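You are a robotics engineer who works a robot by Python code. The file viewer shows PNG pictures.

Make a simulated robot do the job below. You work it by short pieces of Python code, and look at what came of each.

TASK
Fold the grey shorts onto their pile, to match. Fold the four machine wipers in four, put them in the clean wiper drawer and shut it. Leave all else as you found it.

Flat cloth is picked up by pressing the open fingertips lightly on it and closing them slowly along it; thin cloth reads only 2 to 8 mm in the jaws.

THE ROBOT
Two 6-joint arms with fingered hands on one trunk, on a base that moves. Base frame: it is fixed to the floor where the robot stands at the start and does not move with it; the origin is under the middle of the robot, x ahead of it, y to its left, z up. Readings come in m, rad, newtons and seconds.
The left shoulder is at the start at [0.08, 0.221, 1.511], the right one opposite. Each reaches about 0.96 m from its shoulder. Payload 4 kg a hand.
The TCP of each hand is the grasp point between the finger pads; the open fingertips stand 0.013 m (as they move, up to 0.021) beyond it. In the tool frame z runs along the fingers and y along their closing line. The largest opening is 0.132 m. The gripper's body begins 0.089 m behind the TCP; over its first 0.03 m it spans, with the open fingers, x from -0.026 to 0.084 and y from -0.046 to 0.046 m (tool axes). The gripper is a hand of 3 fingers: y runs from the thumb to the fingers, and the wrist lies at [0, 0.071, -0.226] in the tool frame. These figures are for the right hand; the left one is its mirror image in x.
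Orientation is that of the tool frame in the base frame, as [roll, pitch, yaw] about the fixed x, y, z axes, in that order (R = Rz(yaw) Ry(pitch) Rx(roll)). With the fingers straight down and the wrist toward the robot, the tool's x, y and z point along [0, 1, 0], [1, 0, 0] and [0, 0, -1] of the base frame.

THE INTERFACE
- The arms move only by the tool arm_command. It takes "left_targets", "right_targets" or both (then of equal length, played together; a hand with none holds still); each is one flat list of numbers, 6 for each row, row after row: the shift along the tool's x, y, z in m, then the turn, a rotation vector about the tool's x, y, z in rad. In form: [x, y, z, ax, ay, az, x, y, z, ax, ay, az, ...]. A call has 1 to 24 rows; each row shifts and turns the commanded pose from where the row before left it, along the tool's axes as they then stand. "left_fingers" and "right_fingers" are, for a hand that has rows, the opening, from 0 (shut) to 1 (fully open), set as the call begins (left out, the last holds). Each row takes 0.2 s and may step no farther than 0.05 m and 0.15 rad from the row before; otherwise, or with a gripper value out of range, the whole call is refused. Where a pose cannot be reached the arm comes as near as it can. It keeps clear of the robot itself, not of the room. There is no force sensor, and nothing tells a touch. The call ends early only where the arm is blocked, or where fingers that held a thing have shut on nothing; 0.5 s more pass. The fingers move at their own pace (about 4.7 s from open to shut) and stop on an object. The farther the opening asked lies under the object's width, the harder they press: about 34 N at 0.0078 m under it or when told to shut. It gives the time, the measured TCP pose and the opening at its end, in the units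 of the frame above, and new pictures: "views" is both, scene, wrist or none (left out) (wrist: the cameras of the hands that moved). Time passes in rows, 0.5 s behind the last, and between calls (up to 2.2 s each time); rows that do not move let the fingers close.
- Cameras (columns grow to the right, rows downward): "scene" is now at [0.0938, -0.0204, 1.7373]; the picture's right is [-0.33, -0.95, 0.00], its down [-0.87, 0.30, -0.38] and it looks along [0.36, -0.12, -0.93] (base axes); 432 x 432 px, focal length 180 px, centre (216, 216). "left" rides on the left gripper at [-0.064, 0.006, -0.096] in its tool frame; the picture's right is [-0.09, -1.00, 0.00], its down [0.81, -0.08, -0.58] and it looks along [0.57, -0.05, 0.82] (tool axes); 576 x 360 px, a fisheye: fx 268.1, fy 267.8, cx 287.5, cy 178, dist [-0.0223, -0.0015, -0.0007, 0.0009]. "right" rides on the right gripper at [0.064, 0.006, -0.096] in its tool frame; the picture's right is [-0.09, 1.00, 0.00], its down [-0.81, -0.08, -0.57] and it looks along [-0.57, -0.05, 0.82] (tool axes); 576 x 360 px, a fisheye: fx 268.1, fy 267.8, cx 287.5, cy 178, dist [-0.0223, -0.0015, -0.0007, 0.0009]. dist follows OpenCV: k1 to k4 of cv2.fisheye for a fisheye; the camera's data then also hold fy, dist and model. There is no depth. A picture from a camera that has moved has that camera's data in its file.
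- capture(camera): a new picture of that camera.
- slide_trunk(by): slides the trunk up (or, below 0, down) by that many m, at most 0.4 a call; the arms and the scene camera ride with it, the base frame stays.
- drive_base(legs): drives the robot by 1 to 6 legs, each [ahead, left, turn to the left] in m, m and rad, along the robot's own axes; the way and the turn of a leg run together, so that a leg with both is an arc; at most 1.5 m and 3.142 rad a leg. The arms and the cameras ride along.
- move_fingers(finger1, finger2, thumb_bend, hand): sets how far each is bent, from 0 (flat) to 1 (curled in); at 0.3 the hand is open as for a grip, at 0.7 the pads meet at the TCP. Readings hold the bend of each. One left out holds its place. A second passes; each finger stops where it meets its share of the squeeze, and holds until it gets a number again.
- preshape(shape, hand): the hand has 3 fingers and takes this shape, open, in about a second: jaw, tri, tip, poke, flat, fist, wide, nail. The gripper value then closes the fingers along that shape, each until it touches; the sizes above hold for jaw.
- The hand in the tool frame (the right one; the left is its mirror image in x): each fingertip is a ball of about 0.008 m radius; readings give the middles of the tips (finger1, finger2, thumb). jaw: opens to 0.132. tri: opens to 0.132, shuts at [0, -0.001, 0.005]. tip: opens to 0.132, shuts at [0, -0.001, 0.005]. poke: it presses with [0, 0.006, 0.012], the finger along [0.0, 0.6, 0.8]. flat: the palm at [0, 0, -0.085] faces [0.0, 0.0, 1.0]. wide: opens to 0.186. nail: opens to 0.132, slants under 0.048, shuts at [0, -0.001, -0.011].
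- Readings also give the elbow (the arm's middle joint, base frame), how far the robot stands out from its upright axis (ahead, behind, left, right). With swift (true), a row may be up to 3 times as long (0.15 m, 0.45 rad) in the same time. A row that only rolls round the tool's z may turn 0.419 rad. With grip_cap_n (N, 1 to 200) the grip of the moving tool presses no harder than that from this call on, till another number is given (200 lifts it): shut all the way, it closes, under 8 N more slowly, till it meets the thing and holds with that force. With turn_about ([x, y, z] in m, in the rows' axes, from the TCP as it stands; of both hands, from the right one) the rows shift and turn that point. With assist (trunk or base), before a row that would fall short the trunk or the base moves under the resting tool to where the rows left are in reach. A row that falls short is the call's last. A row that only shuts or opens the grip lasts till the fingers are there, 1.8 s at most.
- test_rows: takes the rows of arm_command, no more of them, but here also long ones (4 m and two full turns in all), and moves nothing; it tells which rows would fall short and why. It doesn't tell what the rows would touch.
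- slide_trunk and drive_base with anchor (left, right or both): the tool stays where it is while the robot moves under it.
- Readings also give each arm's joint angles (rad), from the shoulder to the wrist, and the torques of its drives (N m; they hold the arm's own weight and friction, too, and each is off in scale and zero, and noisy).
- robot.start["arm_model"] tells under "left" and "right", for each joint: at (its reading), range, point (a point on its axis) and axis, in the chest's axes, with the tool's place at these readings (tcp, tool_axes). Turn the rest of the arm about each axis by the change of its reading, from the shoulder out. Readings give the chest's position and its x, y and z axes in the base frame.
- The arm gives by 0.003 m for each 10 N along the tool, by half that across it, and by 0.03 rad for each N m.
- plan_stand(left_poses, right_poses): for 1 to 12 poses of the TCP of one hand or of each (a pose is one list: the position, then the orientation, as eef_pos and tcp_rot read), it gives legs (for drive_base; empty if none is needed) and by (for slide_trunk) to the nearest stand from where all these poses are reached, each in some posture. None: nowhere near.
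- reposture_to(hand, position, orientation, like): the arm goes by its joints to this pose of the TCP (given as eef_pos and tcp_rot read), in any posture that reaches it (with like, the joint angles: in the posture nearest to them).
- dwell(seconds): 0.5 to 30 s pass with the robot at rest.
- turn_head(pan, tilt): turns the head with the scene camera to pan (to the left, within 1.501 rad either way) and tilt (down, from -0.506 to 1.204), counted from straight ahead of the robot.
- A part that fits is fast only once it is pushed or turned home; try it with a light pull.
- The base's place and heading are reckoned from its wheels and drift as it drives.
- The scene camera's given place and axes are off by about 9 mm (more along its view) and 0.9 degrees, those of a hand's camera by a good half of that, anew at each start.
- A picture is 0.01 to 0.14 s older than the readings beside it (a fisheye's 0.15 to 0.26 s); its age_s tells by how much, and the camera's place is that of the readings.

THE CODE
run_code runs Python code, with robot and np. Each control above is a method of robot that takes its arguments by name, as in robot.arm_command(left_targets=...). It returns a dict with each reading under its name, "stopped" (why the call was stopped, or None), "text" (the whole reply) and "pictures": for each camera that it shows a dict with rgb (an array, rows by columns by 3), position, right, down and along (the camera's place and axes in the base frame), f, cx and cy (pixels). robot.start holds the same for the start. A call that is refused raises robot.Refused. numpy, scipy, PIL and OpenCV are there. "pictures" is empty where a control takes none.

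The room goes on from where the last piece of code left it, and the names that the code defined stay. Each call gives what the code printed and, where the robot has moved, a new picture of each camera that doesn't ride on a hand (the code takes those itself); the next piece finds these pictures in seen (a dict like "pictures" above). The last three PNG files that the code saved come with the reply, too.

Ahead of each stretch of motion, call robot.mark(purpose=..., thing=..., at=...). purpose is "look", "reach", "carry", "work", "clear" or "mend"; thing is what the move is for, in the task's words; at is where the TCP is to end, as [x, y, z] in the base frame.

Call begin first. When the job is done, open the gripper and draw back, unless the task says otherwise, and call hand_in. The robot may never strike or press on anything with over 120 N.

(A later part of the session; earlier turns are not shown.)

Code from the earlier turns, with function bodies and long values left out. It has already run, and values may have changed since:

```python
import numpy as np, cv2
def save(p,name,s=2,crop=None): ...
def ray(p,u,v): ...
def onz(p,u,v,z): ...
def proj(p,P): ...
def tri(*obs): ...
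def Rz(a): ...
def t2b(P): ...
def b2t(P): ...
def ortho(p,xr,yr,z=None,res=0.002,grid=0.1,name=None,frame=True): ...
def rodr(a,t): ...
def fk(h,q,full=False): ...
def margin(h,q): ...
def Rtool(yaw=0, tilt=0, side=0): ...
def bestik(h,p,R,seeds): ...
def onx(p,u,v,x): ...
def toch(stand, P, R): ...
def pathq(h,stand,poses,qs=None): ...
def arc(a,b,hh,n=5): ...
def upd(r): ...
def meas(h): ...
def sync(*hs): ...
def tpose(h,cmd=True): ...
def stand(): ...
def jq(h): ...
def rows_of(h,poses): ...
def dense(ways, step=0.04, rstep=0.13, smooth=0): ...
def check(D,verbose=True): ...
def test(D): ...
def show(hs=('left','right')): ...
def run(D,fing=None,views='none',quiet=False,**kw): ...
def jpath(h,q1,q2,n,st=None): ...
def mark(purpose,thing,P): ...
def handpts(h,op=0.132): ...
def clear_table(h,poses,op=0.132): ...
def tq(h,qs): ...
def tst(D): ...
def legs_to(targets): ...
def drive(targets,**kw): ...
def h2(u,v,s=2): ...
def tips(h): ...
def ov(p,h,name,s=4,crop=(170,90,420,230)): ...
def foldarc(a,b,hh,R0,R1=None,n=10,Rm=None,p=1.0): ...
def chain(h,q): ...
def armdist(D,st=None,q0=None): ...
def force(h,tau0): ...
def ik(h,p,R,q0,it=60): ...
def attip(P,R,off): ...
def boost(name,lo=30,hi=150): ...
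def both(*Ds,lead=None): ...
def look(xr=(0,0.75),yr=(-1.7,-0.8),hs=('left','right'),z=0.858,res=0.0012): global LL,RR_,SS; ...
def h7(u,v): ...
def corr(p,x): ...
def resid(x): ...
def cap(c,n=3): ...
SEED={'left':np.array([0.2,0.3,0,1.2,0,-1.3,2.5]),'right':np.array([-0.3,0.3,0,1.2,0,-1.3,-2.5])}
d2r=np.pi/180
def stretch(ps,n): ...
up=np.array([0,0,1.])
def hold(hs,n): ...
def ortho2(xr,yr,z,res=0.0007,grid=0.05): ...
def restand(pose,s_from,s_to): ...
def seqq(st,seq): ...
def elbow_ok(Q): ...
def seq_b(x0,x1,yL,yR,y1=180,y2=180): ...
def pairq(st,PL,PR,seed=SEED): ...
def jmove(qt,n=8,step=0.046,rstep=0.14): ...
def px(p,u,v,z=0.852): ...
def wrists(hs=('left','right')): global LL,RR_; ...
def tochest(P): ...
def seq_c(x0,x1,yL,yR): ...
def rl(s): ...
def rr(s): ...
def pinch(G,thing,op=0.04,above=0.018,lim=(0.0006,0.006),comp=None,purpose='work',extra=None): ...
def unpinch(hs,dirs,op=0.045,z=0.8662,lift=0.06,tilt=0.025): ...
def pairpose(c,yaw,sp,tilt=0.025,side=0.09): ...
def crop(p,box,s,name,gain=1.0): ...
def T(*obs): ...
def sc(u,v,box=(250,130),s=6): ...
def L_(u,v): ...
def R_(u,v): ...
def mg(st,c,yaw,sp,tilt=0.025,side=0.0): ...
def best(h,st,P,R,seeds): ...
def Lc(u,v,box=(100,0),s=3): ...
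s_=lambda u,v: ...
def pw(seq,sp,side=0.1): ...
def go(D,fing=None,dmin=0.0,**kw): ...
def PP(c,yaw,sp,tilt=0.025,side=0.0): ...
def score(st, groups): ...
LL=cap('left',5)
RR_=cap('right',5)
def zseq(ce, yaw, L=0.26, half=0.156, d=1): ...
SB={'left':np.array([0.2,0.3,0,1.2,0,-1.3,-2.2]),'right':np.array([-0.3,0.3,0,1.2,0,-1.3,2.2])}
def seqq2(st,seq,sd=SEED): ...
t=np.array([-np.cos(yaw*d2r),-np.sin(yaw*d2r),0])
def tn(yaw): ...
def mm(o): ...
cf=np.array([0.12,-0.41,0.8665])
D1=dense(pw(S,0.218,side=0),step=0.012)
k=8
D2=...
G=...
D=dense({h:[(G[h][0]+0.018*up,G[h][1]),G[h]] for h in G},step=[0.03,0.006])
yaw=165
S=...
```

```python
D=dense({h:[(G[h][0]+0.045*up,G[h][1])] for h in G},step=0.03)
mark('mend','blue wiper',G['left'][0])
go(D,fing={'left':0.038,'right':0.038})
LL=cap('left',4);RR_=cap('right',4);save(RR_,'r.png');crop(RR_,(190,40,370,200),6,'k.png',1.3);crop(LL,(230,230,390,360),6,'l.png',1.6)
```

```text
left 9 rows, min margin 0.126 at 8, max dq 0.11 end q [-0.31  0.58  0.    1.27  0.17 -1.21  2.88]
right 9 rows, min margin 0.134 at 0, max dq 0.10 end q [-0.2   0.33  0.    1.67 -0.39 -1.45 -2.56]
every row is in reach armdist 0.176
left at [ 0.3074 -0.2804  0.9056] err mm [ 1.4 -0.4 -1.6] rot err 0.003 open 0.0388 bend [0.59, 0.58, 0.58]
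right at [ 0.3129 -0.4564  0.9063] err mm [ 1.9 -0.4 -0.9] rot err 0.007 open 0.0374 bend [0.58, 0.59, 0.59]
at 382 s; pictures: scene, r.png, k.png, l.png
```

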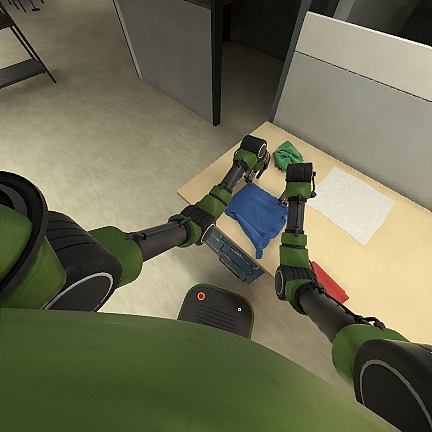

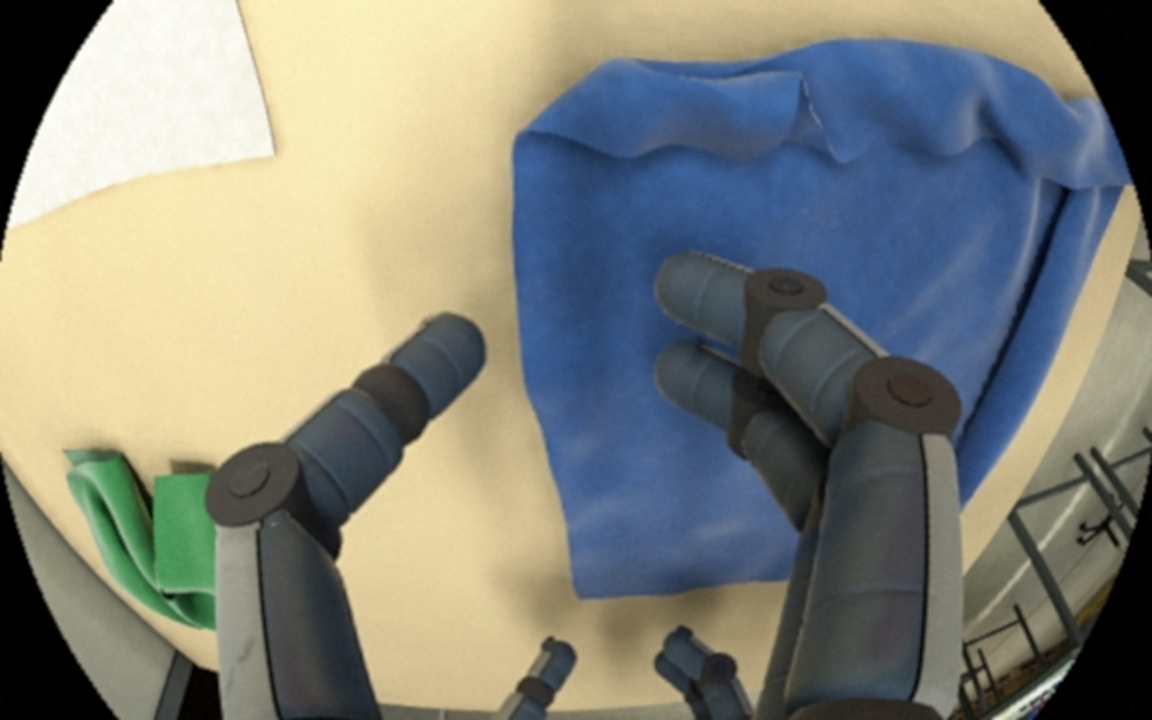

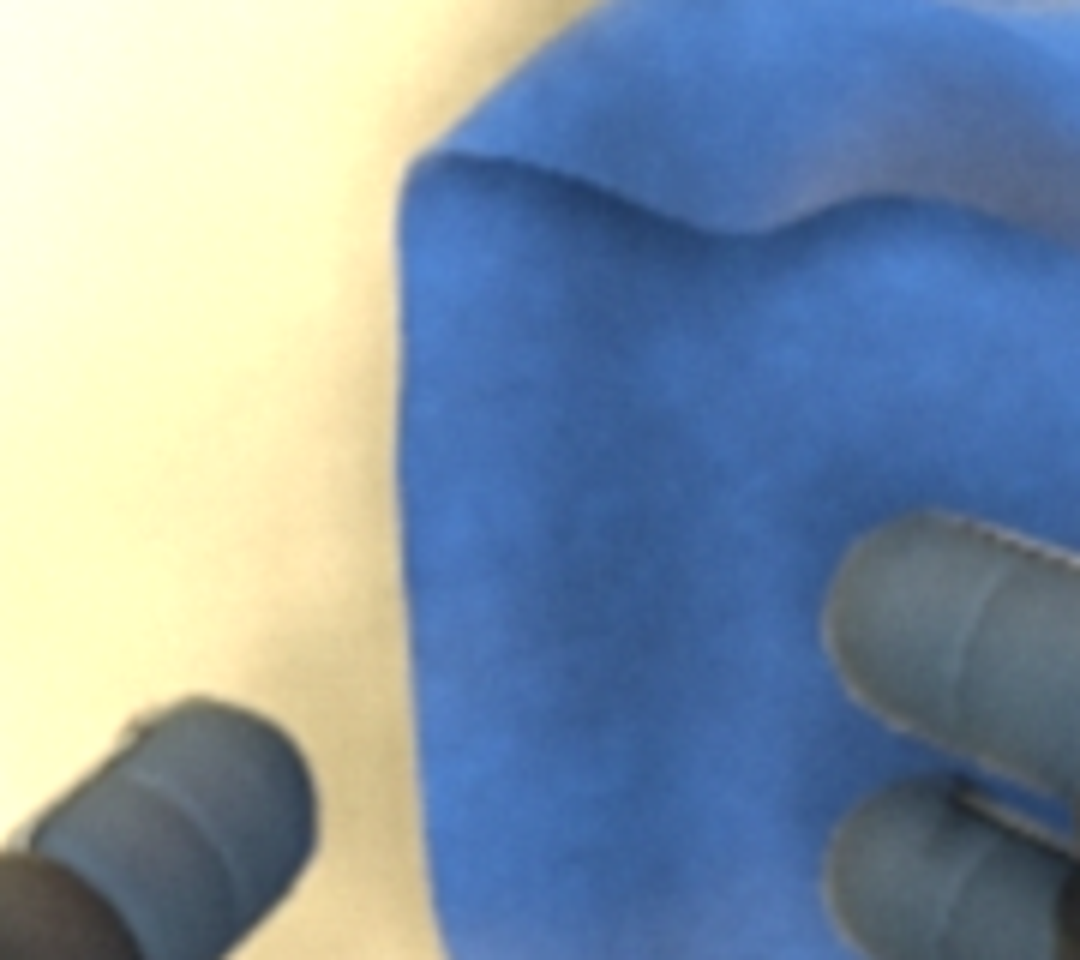

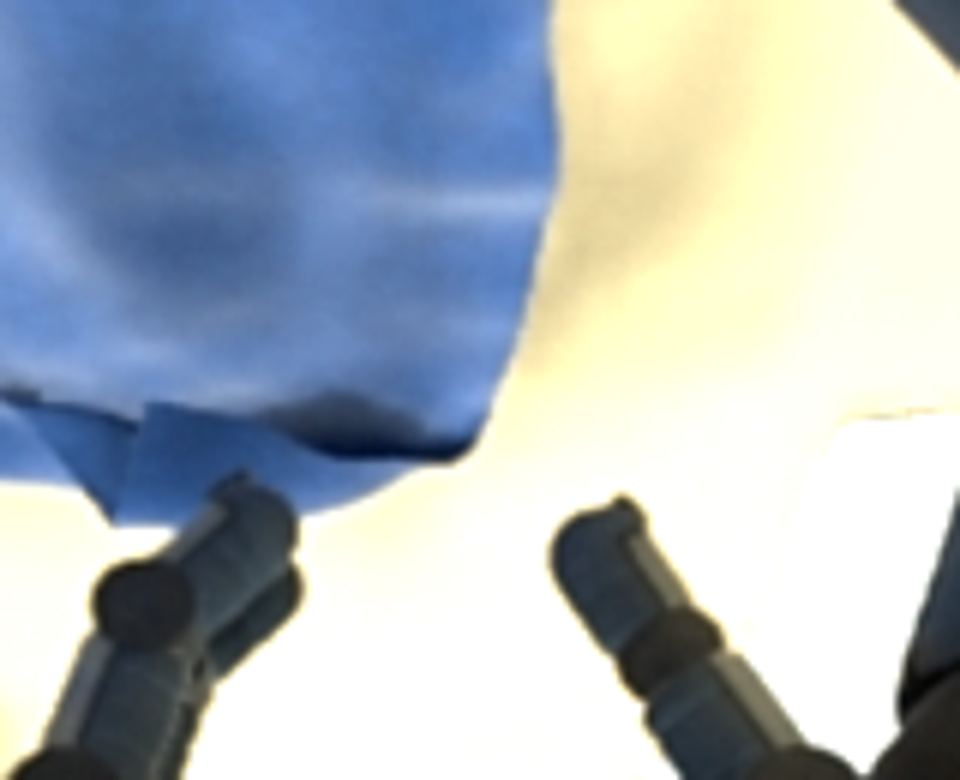

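```python
print(px(RR_,517,140).round(3),px(RR_,520,300).round(3),px(RR_,630,157,0.856).round(3))
ok=pinch(G,'blue wiper',op=0.038,purpose='mend')
if ok:
    W=pw(S[1:3],0.177,side=0)
    W={h:[(G[h][0]+0.035*up,G[h][1])]+W[h] for h in W}
    go(dense(W,step=[0.015,0.028,0.03],smooth=1))
wrists()
```

```text
[ 0.325 -0.49   0.852] [ 0.331 -0.438  0.852] [ 0.294 -0.483  0.856]
left at [ 0.3084 -0.2797  0.8645] err mm [2.4 0.3 2.3] rot err 0.006 open 0.0388 bend [0.59, 0.58, 0.58]
right at [ 0.3133 -0.4558  0.865 ] err mm [2.3 0.2 2.8] rot err 0.003 open 0.0377 bend [0.58, 0.59, 0.58]
left at [ 0.3084 -0.2801  0.8645] err mm [ 2.4 -0.1  2.3] rot err 0.006 open 0.0 bend [0.72, 0.72, 0.71]
right at [ 0.3132 -0.455   0.8651] err mm [2.2 1.  2.9] rot err 0.004 open 0.0 bend [0.72, 0.71, 0.69]
held? {'left': True, 'right': True}
left 15 rows, min margin 0.132 at 14, max dq 0.12 end q [ 0.03  0.39  0.    2.34  0.71 -1.51  2.87]
right 15 rows, min margin 0.179 at 14, max dq 0.10 end q [-0.93  0.46  0.    2.19 -1.51 -1.83 -2.64]
every row is in reach armdist 0.166
left at [ 0.1638 -0.2392  1.1881] err mm [ 0.9  0.3 -1.9] rot err 0.008 open 0.0 bend [0.72, 0.72, 0.72]
right at [ 0.1185 -0.4077  1.1897] err mm [ 1.5  2.8 -0.3] rot err 0.002 open 0.0 bend [0.72, 0.72, 0.69]
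at 393 s; pictures: scene, l.png, r.png
```

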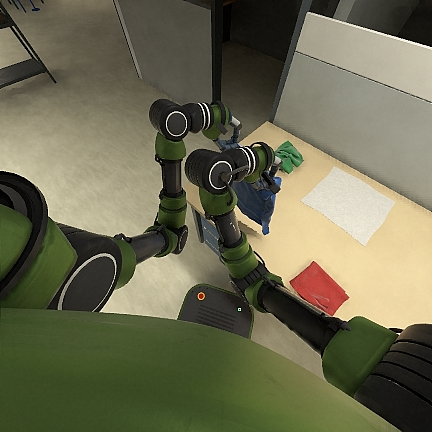

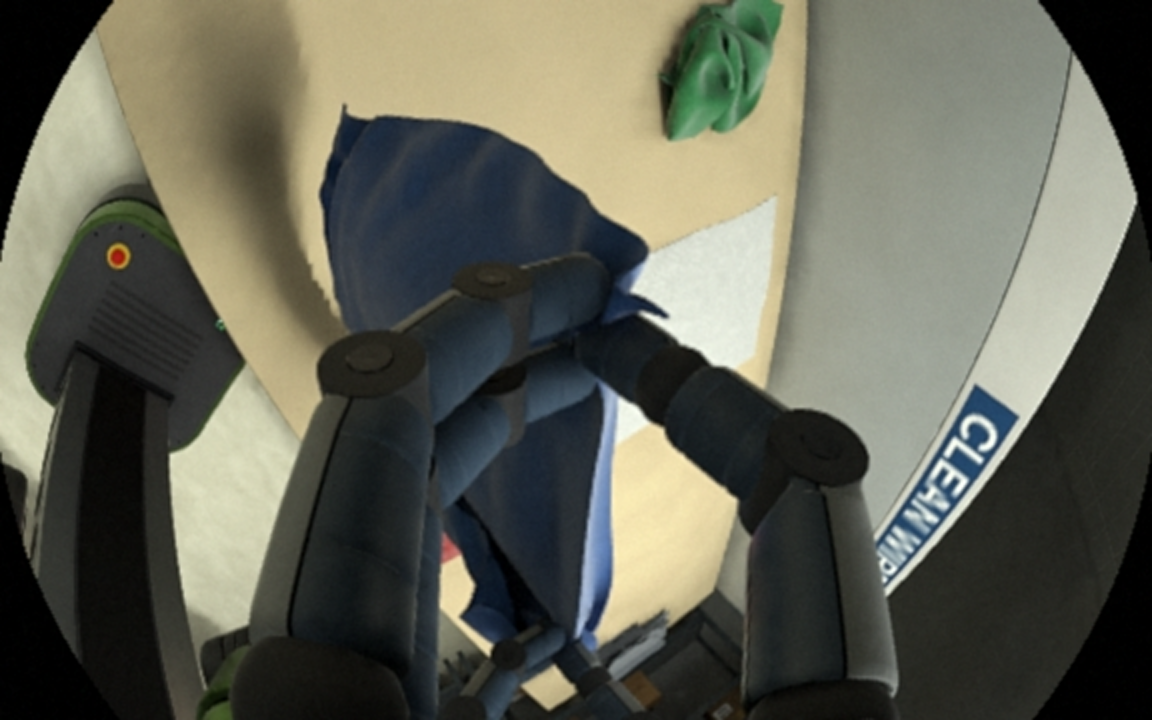

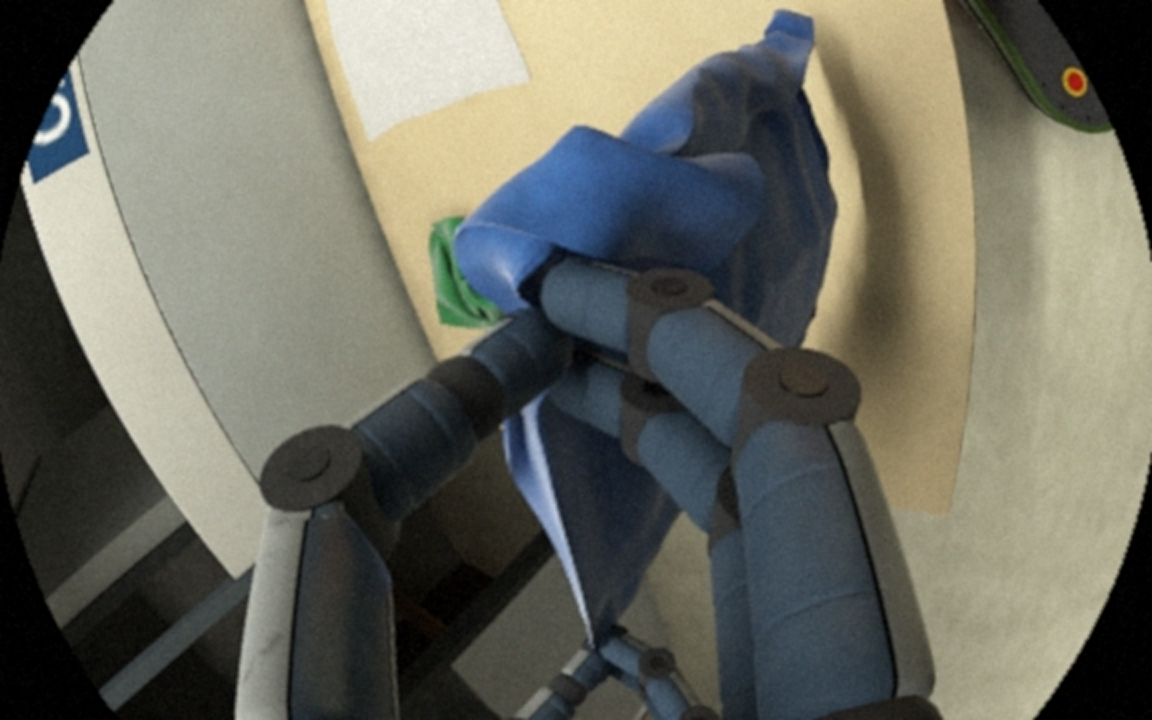

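```python
S2=[(np.array([0.095,-0.325,1.17]),165,-0.62),(np.array([0.23,-0.365,1.03]),165,-0.5),(np.array([0.35,-0.40,0.905]),165,-0.45),(np.array([0.385,-0.41,0.878]),165,-0.42)]
D=dense(pw(S2,0.177,side=0),step=0.028,smooth=1)
mark('mend','blue wiper',S2[-1][0])
r=go(D)
if not r.get('bad'):
    c=S2[-1][0];t,n=tn(165)
    mark('clear','blue wiper',c+0.1*up)
    D2=pw([(c+up*0.001*i+t*0.001*i,165,-0.42) for i in range(1,6)]+[(c+up*d+t*e,165,-0.4) for d,e in ((0.015,0.005),(0.035,0.0),(0.06,-0.015),(0.085,-0.04))],0.177,side=0)
    go(D2,fing={'left':0.038,'right':0.038})
wrists();look((0.0,0.55),(-0.7,-0.1),res=0.0008)
```

```text
left 17 rows, min margin 0.126 at 1, max dq 0.18 end q [-0.33  0.62  0.    0.99  0.62 -0.61  2.44]
right 17 rows, min margin 0.127 at 1, max dq 0.08 end q [-0.25  0.21  0.    1.6  -0.93 -1.17 -2.1 ]
every row is in reach armdist 0.161
left at [ 0.4088 -0.3255  0.8766] err mm [ 0.9 -1.  -1.4] rot err 0.007 open 0.0 bend [0.72, 0.72, 0.72]
right at [ 0.364  -0.4939  0.8791] err mm [1.9 1.6 1.1] rot err 0.002 open 0.0 bend [0.72, 0.73, 0.69]
left 9 rows, min margin 0.341 at 8, max dq 0.17 end q [-0.31  0.53  0.    1.39  0.45 -0.91  2.66]
right 9 rows, min margin 0.615 at 8, max dq 0.09 end q [-0.32  0.22  0.    1.86 -0.89 -1.39 -2.28]
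every row is in reach armdist 0.165
left at [ 0.3703 -0.3146  0.9616] err mm [ 1.  -0.4 -1.4] rot err 0.008 open 0.0388 bend [0.58, 0.58, 0.58]
right at [ 0.3255 -0.4849  0.963 ] err mm [2.  0.2 0. ] rot err 0.005 open 0.0394 bend [0.58, 0.59, 0.58]
at 400 s; pictures: scene, l.png, r.png, o.png
```

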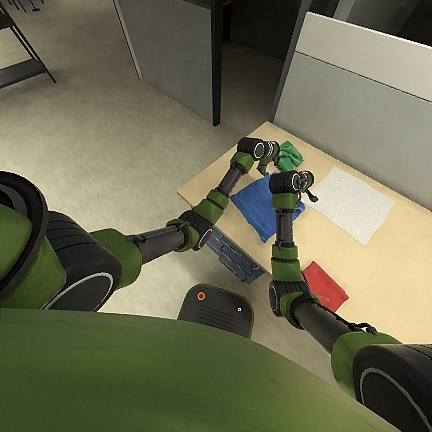

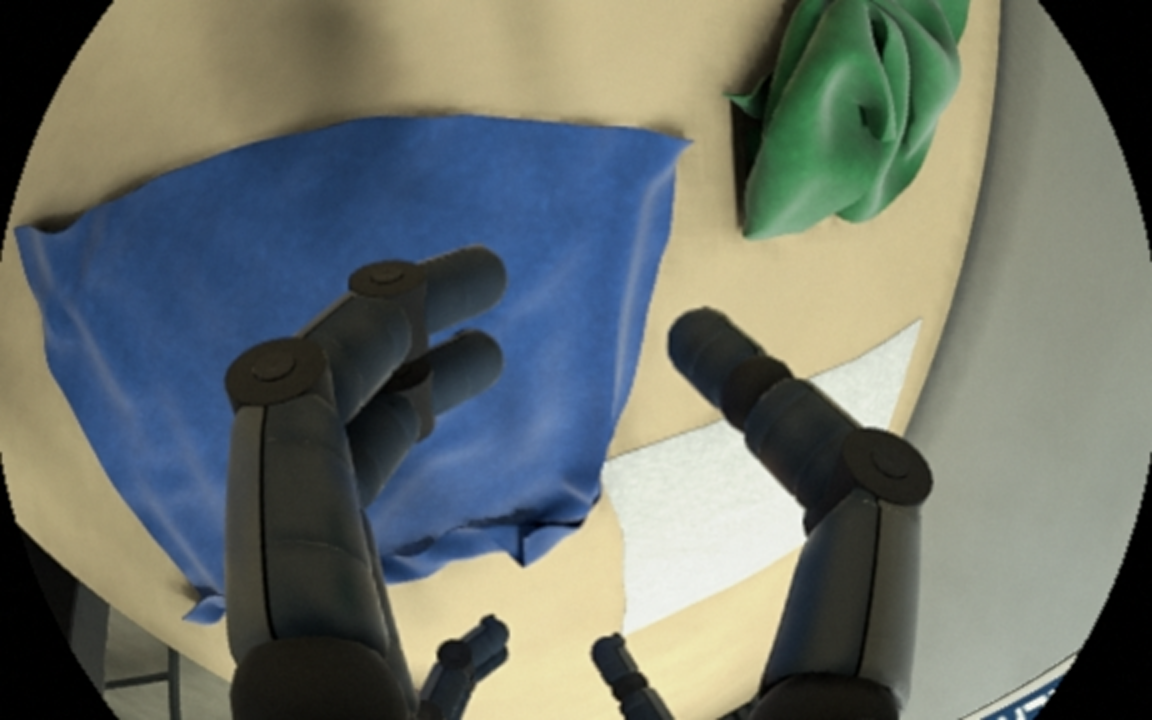

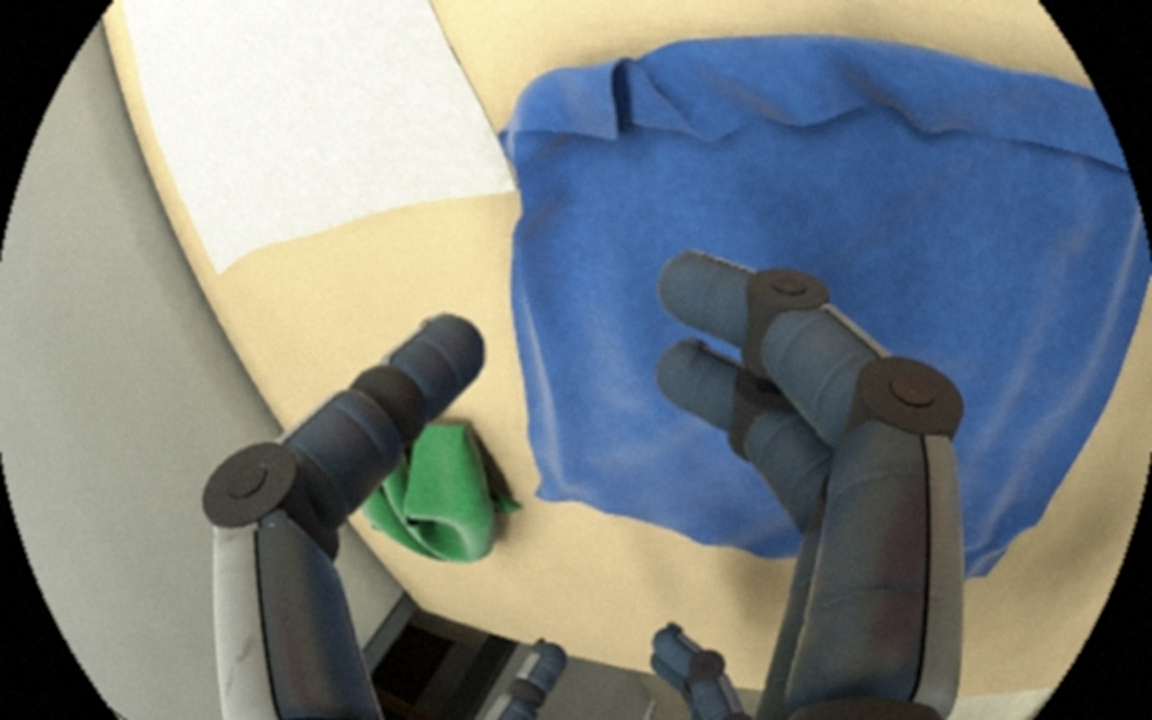

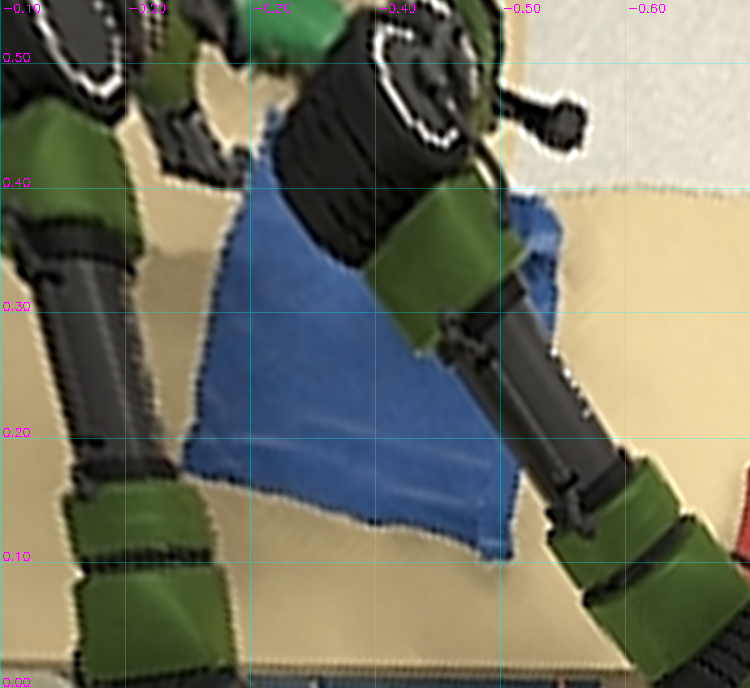

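```python
Xc=px(LL,15,228);Bc=px(LL,690,142,0.856);print(Xc.round(3),Bc.round(3),np.linalg.norm(Xc-Bc))
e=(Bc-Xc);e[2]=0;e/=np.linalg.norm(e);o=np.array([-e[1],e[0],0]);yB=np.degrees(np.arctan2(-o[1],-o[0]))%360;print(yB)
G={'left':(np.r_[(Xc+0.024*e-0.02*o)[:2],0.8622],Rtool((yB-4)*d2r,0.025)),'right':(np.r_[(Bc-0.03*e-0.02*o)[:2],0.8622],Rtool((yB-2)*d2r,0.025))}
print({h:G[h][0].round(3) for h in G},seqq2(stand(),[(G['left'],G['right'])],SB))
H={h:(G[h][0]+0.10*up,Rtool((yB-4)*d2r,-0.1)) for h in G}
qB=pairq(stand(),H['left'],H['right'],SB)[2]
def handpts(h,P,R):
    s=1 if h=='right' else -1
    return np.array([[0,0.03,0.013],[0,-0.03,0.013],[s*0.1,0.0,-0.09],[s*0.1,0.03,-0.12],[s*0.1,-0.03,-0.12],[0,0.06,-0.06],[0,-0.06,-0.06],[0,0,-0.11],[0,0.04,-0.17]])@R.T+P
def jswitch(qs,n=6,rstep=0.33,step=0.06):
    W={}
    for h in qs[0]:
        qq=[jq(h)]+[q[h] for q in qs];W[h]=sum([jpath(h,a,b,n) for a,b in zip(qq[:-1],qq[1:])],[])
    return dense(W,smooth=1,step=step,rstep=rstep)
def report(D):
    zs=min(handpts(h,*p)[:,2].min() for h in D for p in D[h])
    dd=min(np.linalg.norm(handpts('left',*a)[:,None]-handpts('right',*b)[None],axis=2).min() for a,b in zip(D['left'],D['right']))
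    print('rows',len(D['left']),'lowest %.3f'%zs,'hand gap %.3f'%dd,'armdist %.3f'%armdist(D).min())
qm={h:(jq(h)+qB[h])/2 for h in G}
qm['left'][0]+=0.22;qm['right'][0]-=0.12
D=jswitch([qm,qB],n=8);report(D);check(D);print([ (a[0].round(2).tolist(),b[0].round(2).tolist()) for a,b in zip(D['left'],D['right'])][::2])
```

```text
[ 0.186 -0.244  0.852] [ 0.47  -0.32   0.856] 0.2938791528184088
255.00224600760714
{'left': array([ 0.204, -0.27 ,  0.862]), 'right': array([ 0.436, -0.332,  0.862])} [(0.42, 0.45, 0.18)]
rows 17 lowest 0.939 hand gap 0.022 armdist 0.127
left 17 rows, min margin 0.277 at 16, max dq 0.30 end q [-0.46  0.42  0.    1.67 -0.76 -1.73 -2.16]
right 17 rows, min margin 0.590 at 16, max dq 0.29 end q [-0.1   0.8   0.    1.01  0.52 -1.2   2.41]
[([0.37, -0.27, 0.96], [0.34, -0.44, 0.96]), ([0.37, -0.18, 0.98], [0.35, -0.35, 0.97]), ([0.37, -0.13, 1.02], [0.38, -0.29, 1.0]), ([0.37, -0.1, 1.05], [0.41, -0.26, 1.03]), ([0.37, -0.12, 1.05], [0.45, -0.26, 1.04]), ([0.36, -0.19, 1.03], [0.48, -0.3, 1.02]), ([0.33, -0.24, 0.99], [0.49, -0.33, 0.99]), ([0.27, -0.27, 0.97], [0.47, -0.34, 0.96]), ([0.2, -0.27, 0.96], [0.44, -0.33, 0.96])]
at 400 s; pictures: none, as the robot has not moved
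```

```python
q0={h:jq(h) for h in G}
def mkswitch(q0,qB,dl,dr,lift=0.0):
    qs=[]
    for s in np.linspace(0,1,13)[1:]:
        w=np.clip(np.sin(np.pi*s)*1.5,0,1);u=np.clip((s-0.06)/0.88,0,1)
        q={h:q0[h]+(qB[h]-q0[h])*s for h in q0}
        for h in q: q[h][6]=q0[h][6]+(qB[h][6]-q0[h][6])*u
        q['left'][0]+=dl*w;q['right'][0]+=dr*w
        qs.append(q)
    return qs
for dl,dr in [(0.25,-0.12),(0.3,-0.15),(0.35,-0.2),(0.3,-0.3)]:
    D=jswitch(mkswitch(q0,qB,dl,dr),n=1,step=0.07);print(dl,dr,end=' ');report(D)
```

```text
0.25 -0.12 rows 18 lowest 0.934 hand gap 0.010 armdist 0.166
0.3 -0.15 rows 18 lowest 0.934 hand gap 0.020 armdist 0.175
0.35 -0.2 rows 19 lowest 0.934 hand gap 0.013 armdist 0.174
0.3 -0.3 rows 19 lowest 0.935 hand gap 0.010 armdist 0.082
at 400 s; pictures: none, as the robot has not moved
```

```python
def mkswitch2(q0,q1,mid,sharp=1.6):
    qs=[];qm={}
    for h in q0:
        a=np.arctan2(*(np.array(mid[h][:2])-shoulder(h))[::-1])
        qm[h],e=ik(h,*toch(stand(),mid[h],Rtool(a+170*d2r,-0.1)),SEED[h],80)
    for s in np.linspace(0,1,15)[1:]:
        w=np.clip(np.sin(np.pi*s)*sharp,0,1);u=np.clip((s-0.07)/0.86,0,1);q={}
        for h in q0:
            l=q0[h]+(q1[h]-q0[h])*s;q[h]=l*(1-w)+qm[h]*w;q[h][6]=q0[h][6]+(q1[h][6]-q0[h][6])*u
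        qs.append(q)
    return qs
def shoulder(h,st=None):
    st=st or stand();return np.array(st[:2])+Rz(st[2])[:2,:2]@np.array([0.08,0.221 if h=='left' else -0.221])
for ml,mr in [((0.24,-0.2,1.0),(0.42,-0.5,1.0)),((0.22,-0.2,1.0),(0.42,-0.56,1.0)),((0.2,-0.18,1.0),(0.44,-0.5,1.0))]:
    D=jswitch(mkswitch2(q0,qB,{'left':ml,'right':mr}),n=1,step=0.07);print(ml,mr,end=' ');report(D)
```

```text
(0.24, -0.2, 1.0) (0.42, -0.5, 1.0) rows 19 lowest 0.945 hand gap 0.151 armdist 0.175
(0.22, -0.2, 1.0) (0.42, -0.56, 1.0) rows 20 lowest 0.946 hand gap 0.195 armdist 0.175
(0.2, -0.18, 1.0) (0.44, -0.5, 1.0) rows 19 lowest 0.944 hand gap 0.183 armdist 0.175
at 400 s; pictures: none, as the robot has not moved
```

```python
D=jswitch(mkswitch2(q0,qB,{'left':(0.24,-0.2,1.0),'right':(0.42,-0.5,1.0)}),n=1,step=0.06,rstep=0.32);report(D)
mark('reach','blue wiper',G['left'][0])
r=go(D,swift=True);print(jq('left').round(2),jq('right').round(2))
wrists();ortho2((0.12,0.52),(-0.58,-0.2),0.853,res=0.0007)
```

```text
rows 20 lowest 0.944 hand gap 0.146 armdist 0.175
left 20 rows, min margin 0.277 at 19, max dq 0.31 end q [-0.46  0.42  0.    1.67 -0.76 -1.73 -2.16]
right 20 rows, min margin 0.584 at 18, max dq 0.31 end q [-0.1   0.8   0.    1.01  0.52 -1.2   2.41]
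every row is in reach armdist 0.175
left at [ 0.2053 -0.2688  0.9605] err mm [ 1.5  0.9 -1.7] rot err 0.004 open 0.0388 bend [0.58, 0.58, 0.58]
right at [ 0.4384 -0.3318  0.9614] err mm [ 2.9 -0.  -0.8] rot err 0.008 open 0.0394 bend [0.58, 0.59, 0.58]
[-0.46  0.43  0.    1.67 -0.76 -1.72 -2.16] [-0.09  0.81  0.    1.01  0.51 -1.2   2.42]
at 406 s; pictures: scene, l.png, r.png, o2.png
```

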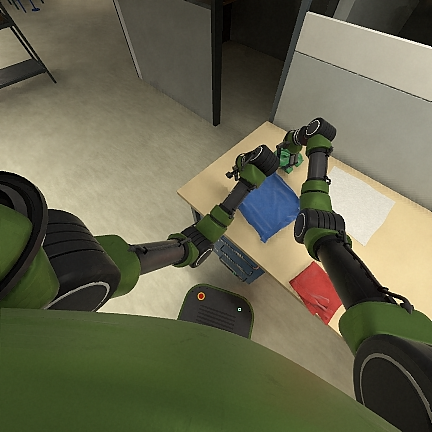

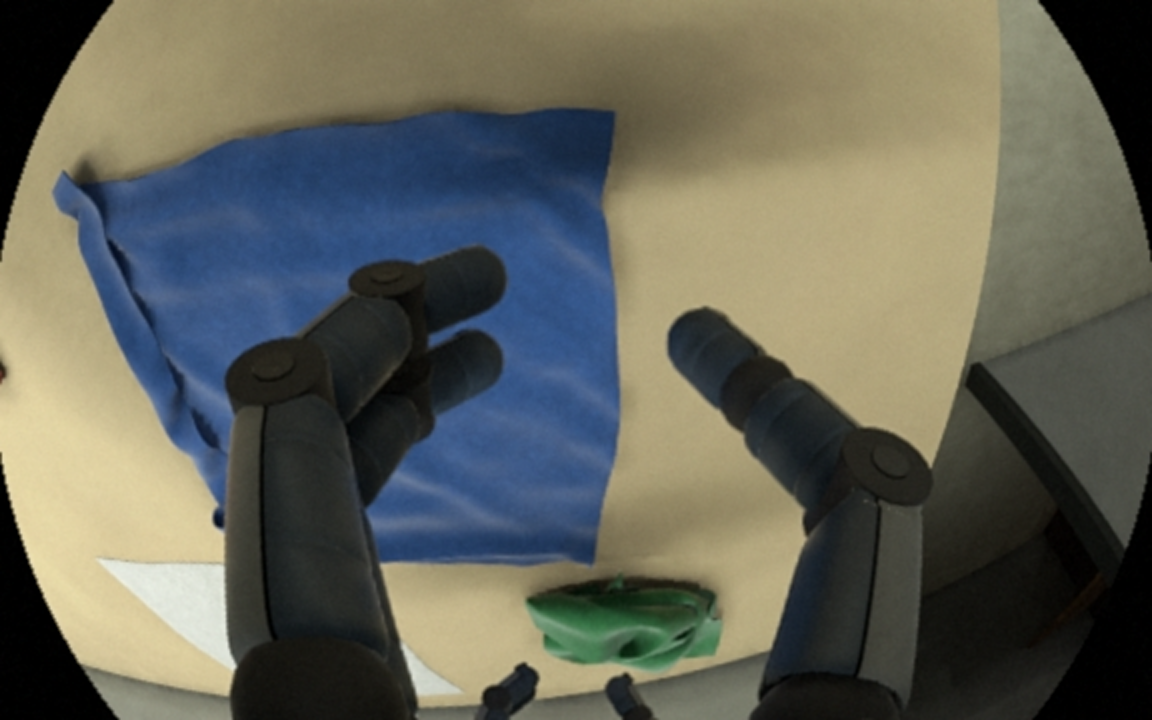

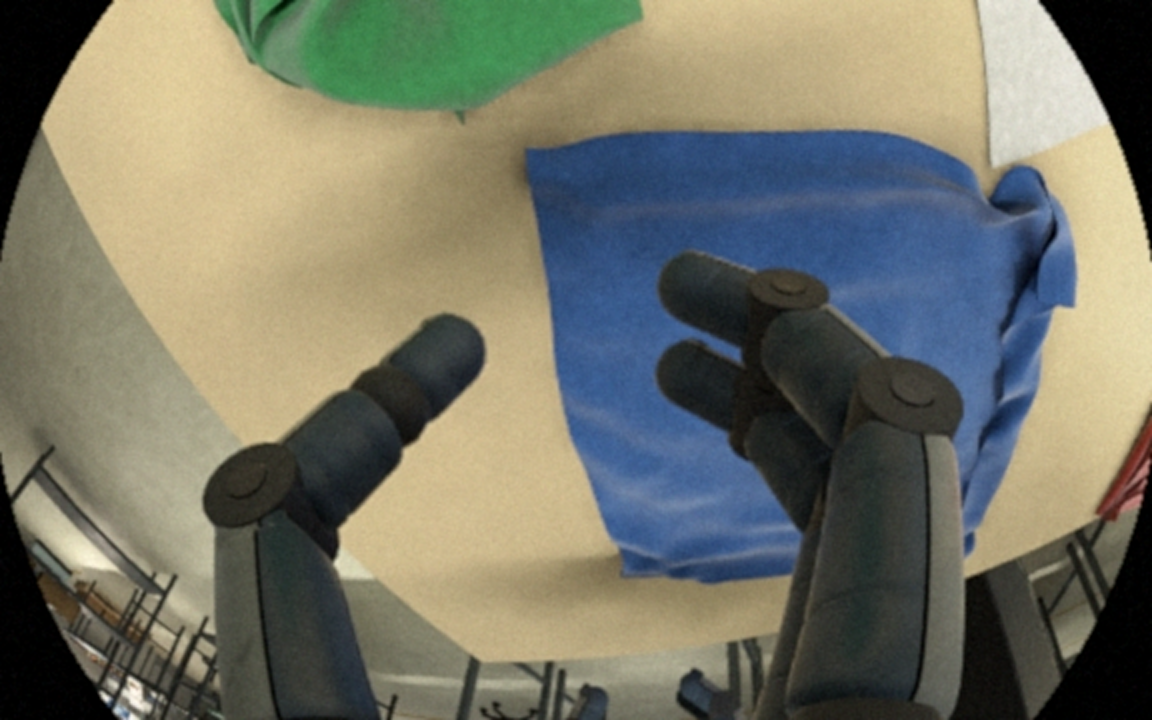

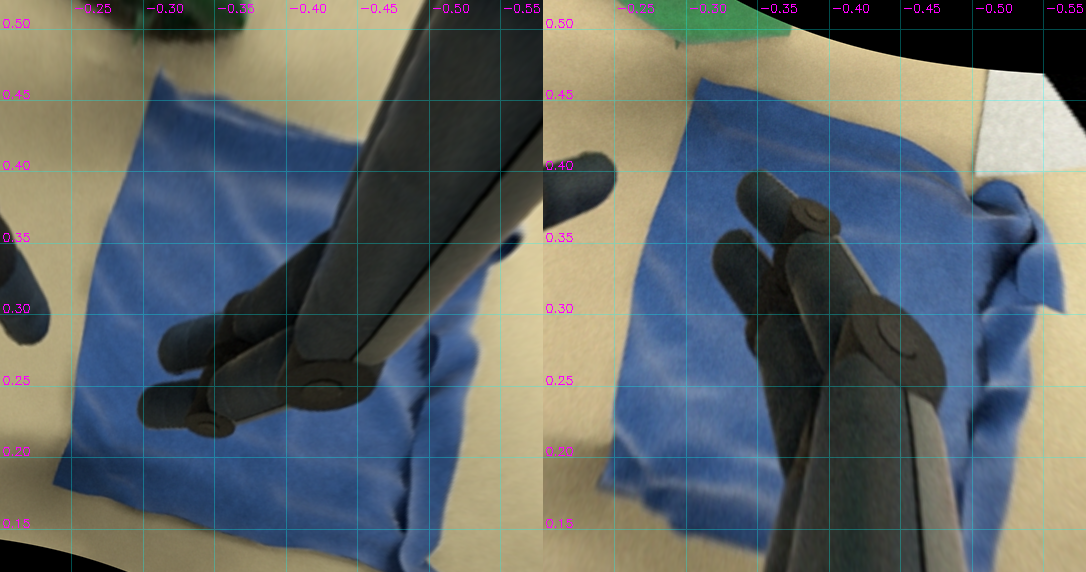

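```python
G={'left':(np.array([0.199,-0.268,0.8622]),Rtool(251*d2r,0.025)),'right':(np.array([0.433,-0.322,0.8622]),Rtool(250*d2r,0.025))}
D=dense({h:[(G[h][0]+0.018*up,G[h][1]),G[h]] for h in G},step=[0.03,0.006]);check(D)
ok=pinch(G,'blue wiper',op=0.038,purpose='work')
sp=np.linalg.norm(G['left'][0]-G['right'][0]);print(sp)
if ok:
    W=pw([(np.array([0.305,-0.30,1.02]),252,-0.3),(np.array([0.285,-0.25,1.14]),250,-0.55),(np.array([0.275,-0.215,1.195]),248,-0.6)],sp+0.001,side=0)
    W={h:[(G[h][0]+0.035*up,G[h][1])]+W[h] for h in W}
    mark('work','blue wiper',(0.275,-0.215,1.195))
    go(dense(W,step=[0.015,0.028,0.03,0.03],smooth=1))
wrists();SS=cap('scene');crop(SS,(190,80,350,240),5,'s.png',1.3)
```

```text
left 7 rows, min margin 0.311 at 0, max dq 0.05 end q [-0.4   0.37  0.    1.49 -0.62 -1.57 -2.04]
right 7 rows, min margin 0.391 at 6, max dq 0.20 end q [-0.14  0.97  0.    0.43  0.5  -0.89  2.29]
left at [ 0.2001 -0.267   0.8646] err mm [1.1 1.  2.4] rot err 0.006 open 0.0391 bend [0.59, 0.58, 0.58]
right at [ 0.437  -0.3207  0.8645] err mm [4.  1.3 2.3] rot err 0.007 open 0.0388 bend [0.58, 0.59, 0.58]
left at [ 0.2005 -0.2674  0.8635] err mm [1.5 0.6 1.3] rot err 0.007 open 0.0051 bend [0.73, 0.74, 0.64]
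right at [ 0.4371 -0.3204  0.8651] err mm [4.1 1.6 2.9] rot err 0.002 open 0.0 bend [0.73, 0.72, 0.71]
held? {'left': True, 'right': True}
0.24014995315427398
left 14 rows, min margin 0.260 at 6, max dq 0.08 end q [-0.43  0.53  0.    2.09 -1.09 -1.62 -2.67]
right 14 rows, min margin 0.288 at 13, max dq 0.18 end q [-0.16  0.77  0.    1.59  0.61 -1.19  2.71]
every row is in reach armdist 0.175
left at [ 0.1646 -0.1685  1.194 ] err mm [ 1.4  1.3 -1. ] rot err 0.003 open 0.0051 bend [0.73, 0.74, 0.64]
right at [ 0.3892 -0.2597  1.1938] err mm [ 2.4  0.4 -1.2] rot err 0.004 open 0.0 bend [0.73, 0.72, 0.71]
at 418 s; pictures: scene, l.png, r.png, s.png
```

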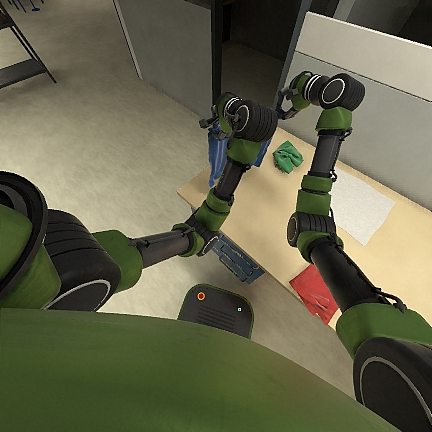

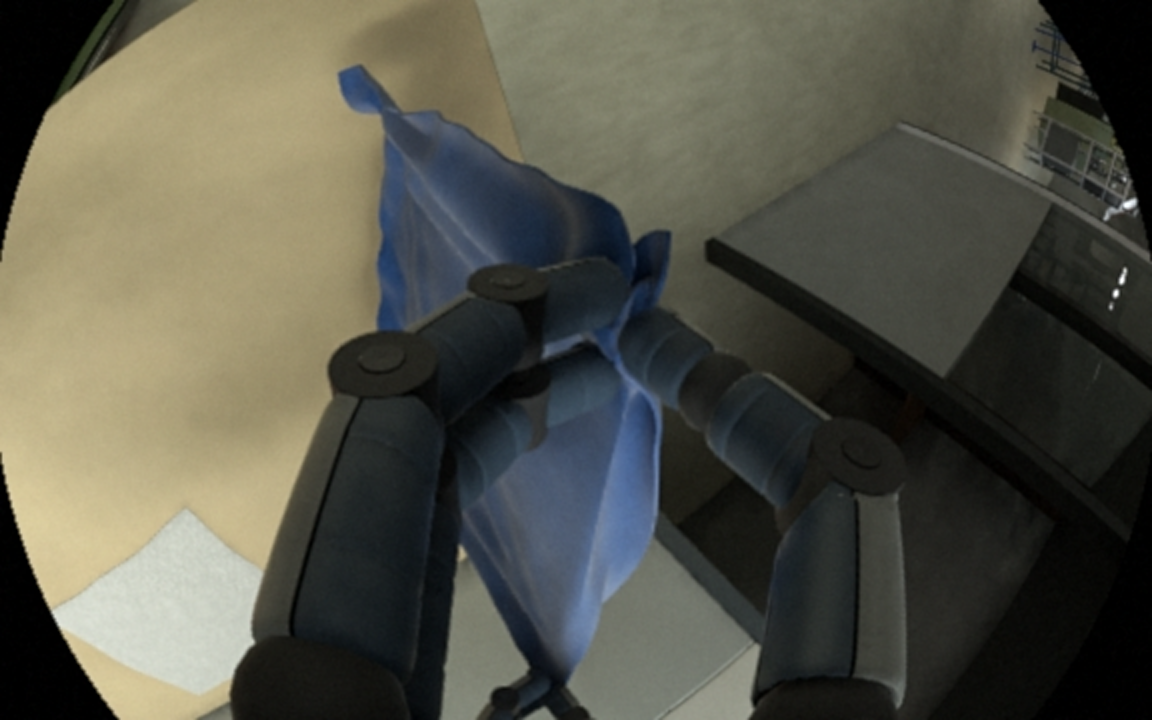

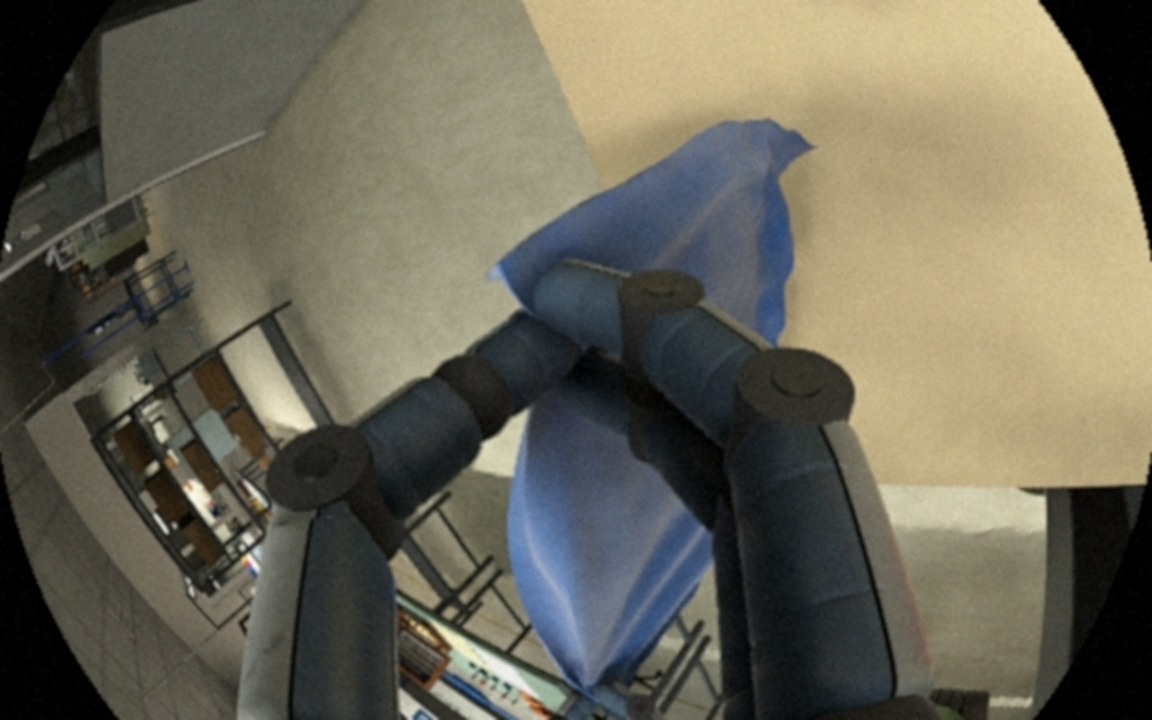

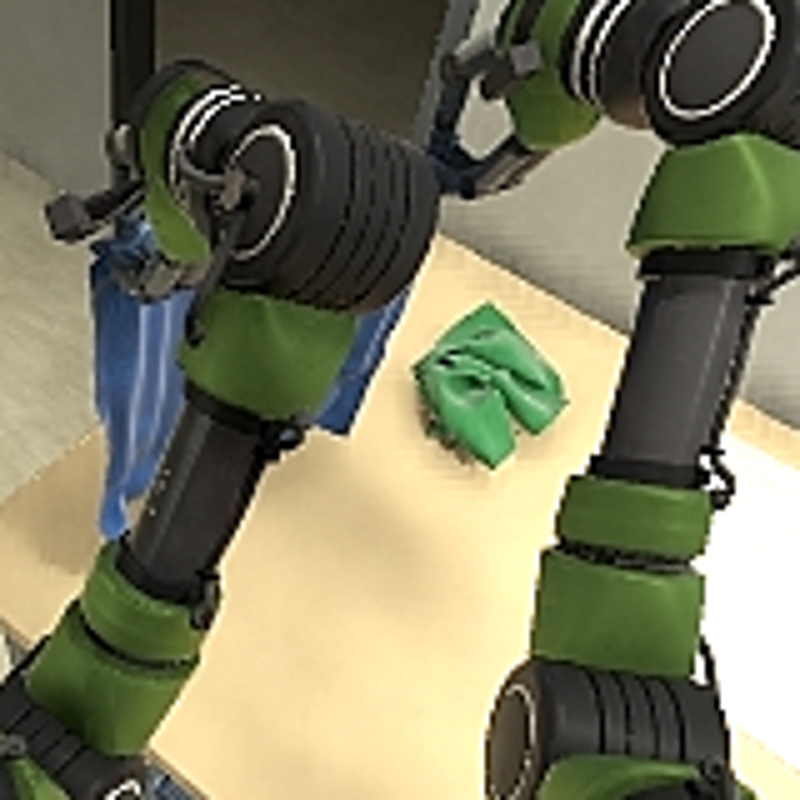

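```python
print('table end',px(RR_,523,0).round(3),px(RR_,597,180).round(3),px(LL,477,0).round(3),px(LL,520,160).round(3))
sp=0.241
S=[((0.21,-0.05,1.19),255,-0.7),((0.185,0.045,1.17),258,-0.75),((0.185,0.045,1.095),258,-0.75),((0.215,-0.10,1.07),254,-0.62),((0.24,-0.26,1.02),250,-0.45),((0.24,-0.345,0.99),246,-0.35)]
print(seqq2(stand(),[PP(c,y,sp,tl) for c,y,tl in S],SB))
D=dense(pw(S,sp,side=0),step=0.03,smooth=1);check(D);print(tst(D),armdist(D).min())
```

```text
table end [ 0.589 -0.034  0.852] [ 0.394 -0.025  0.852] [ 0.133 -0.016  0.852] [ 0.288 -0.024  0.852]
[(0.29, 1.21, 0.22), (0.33, 0.7, 0.22), (0.5, 0.53, 0.22), (0.45, 1.27, 0.22), (0.38, 1.59, 0.2), (0.3, 1.74, 0.2)]
left 27 rows, min margin 0.290 at 5, max dq 0.07 end q [-0.63  0.2   0.    2.01 -1.02 -1.71 -2.23]
right 27 rows, min margin 0.292 at 0, max dq 0.18 end q [-0.03  0.38  0.    1.74  0.61 -1.25  2.55]
every row is in reach 0.19927677500838192
at 418 s; pictures: scene
```

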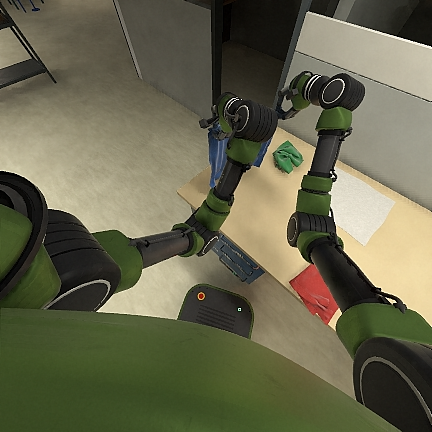

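```python
mark('work','blue wiper',S[-1][0])
go(D)
wrists();look((0.0,0.5),(-0.55,0.0),res=0.0008)
```

```text
left 27 rows, min margin 0.290 at 5, max dq 0.07 end q [-0.63  0.2   0.    2.01 -1.02 -1.71 -2.23]
right 27 rows, min margin 0.292 at 0, max dq 0.18 end q [-0.03  0.38  0.    1.74  0.61 -1.25  2.55]
every row is in reach armdist 0.199
left at [ 0.1306 -0.2949  0.9892] err mm [ 0.7  1.1 -0.8] rot err 0.004 open 0.0051 bend [0.73, 0.74, 0.64]
right at [ 0.3521 -0.394   0.9893] err mm [ 2.   0.  -0.7] rot err 0.003 open 0.0 bend [0.73, 0.72, 0.71]
at 427 s; pictures: scene, l.png, r.png, o.png
```

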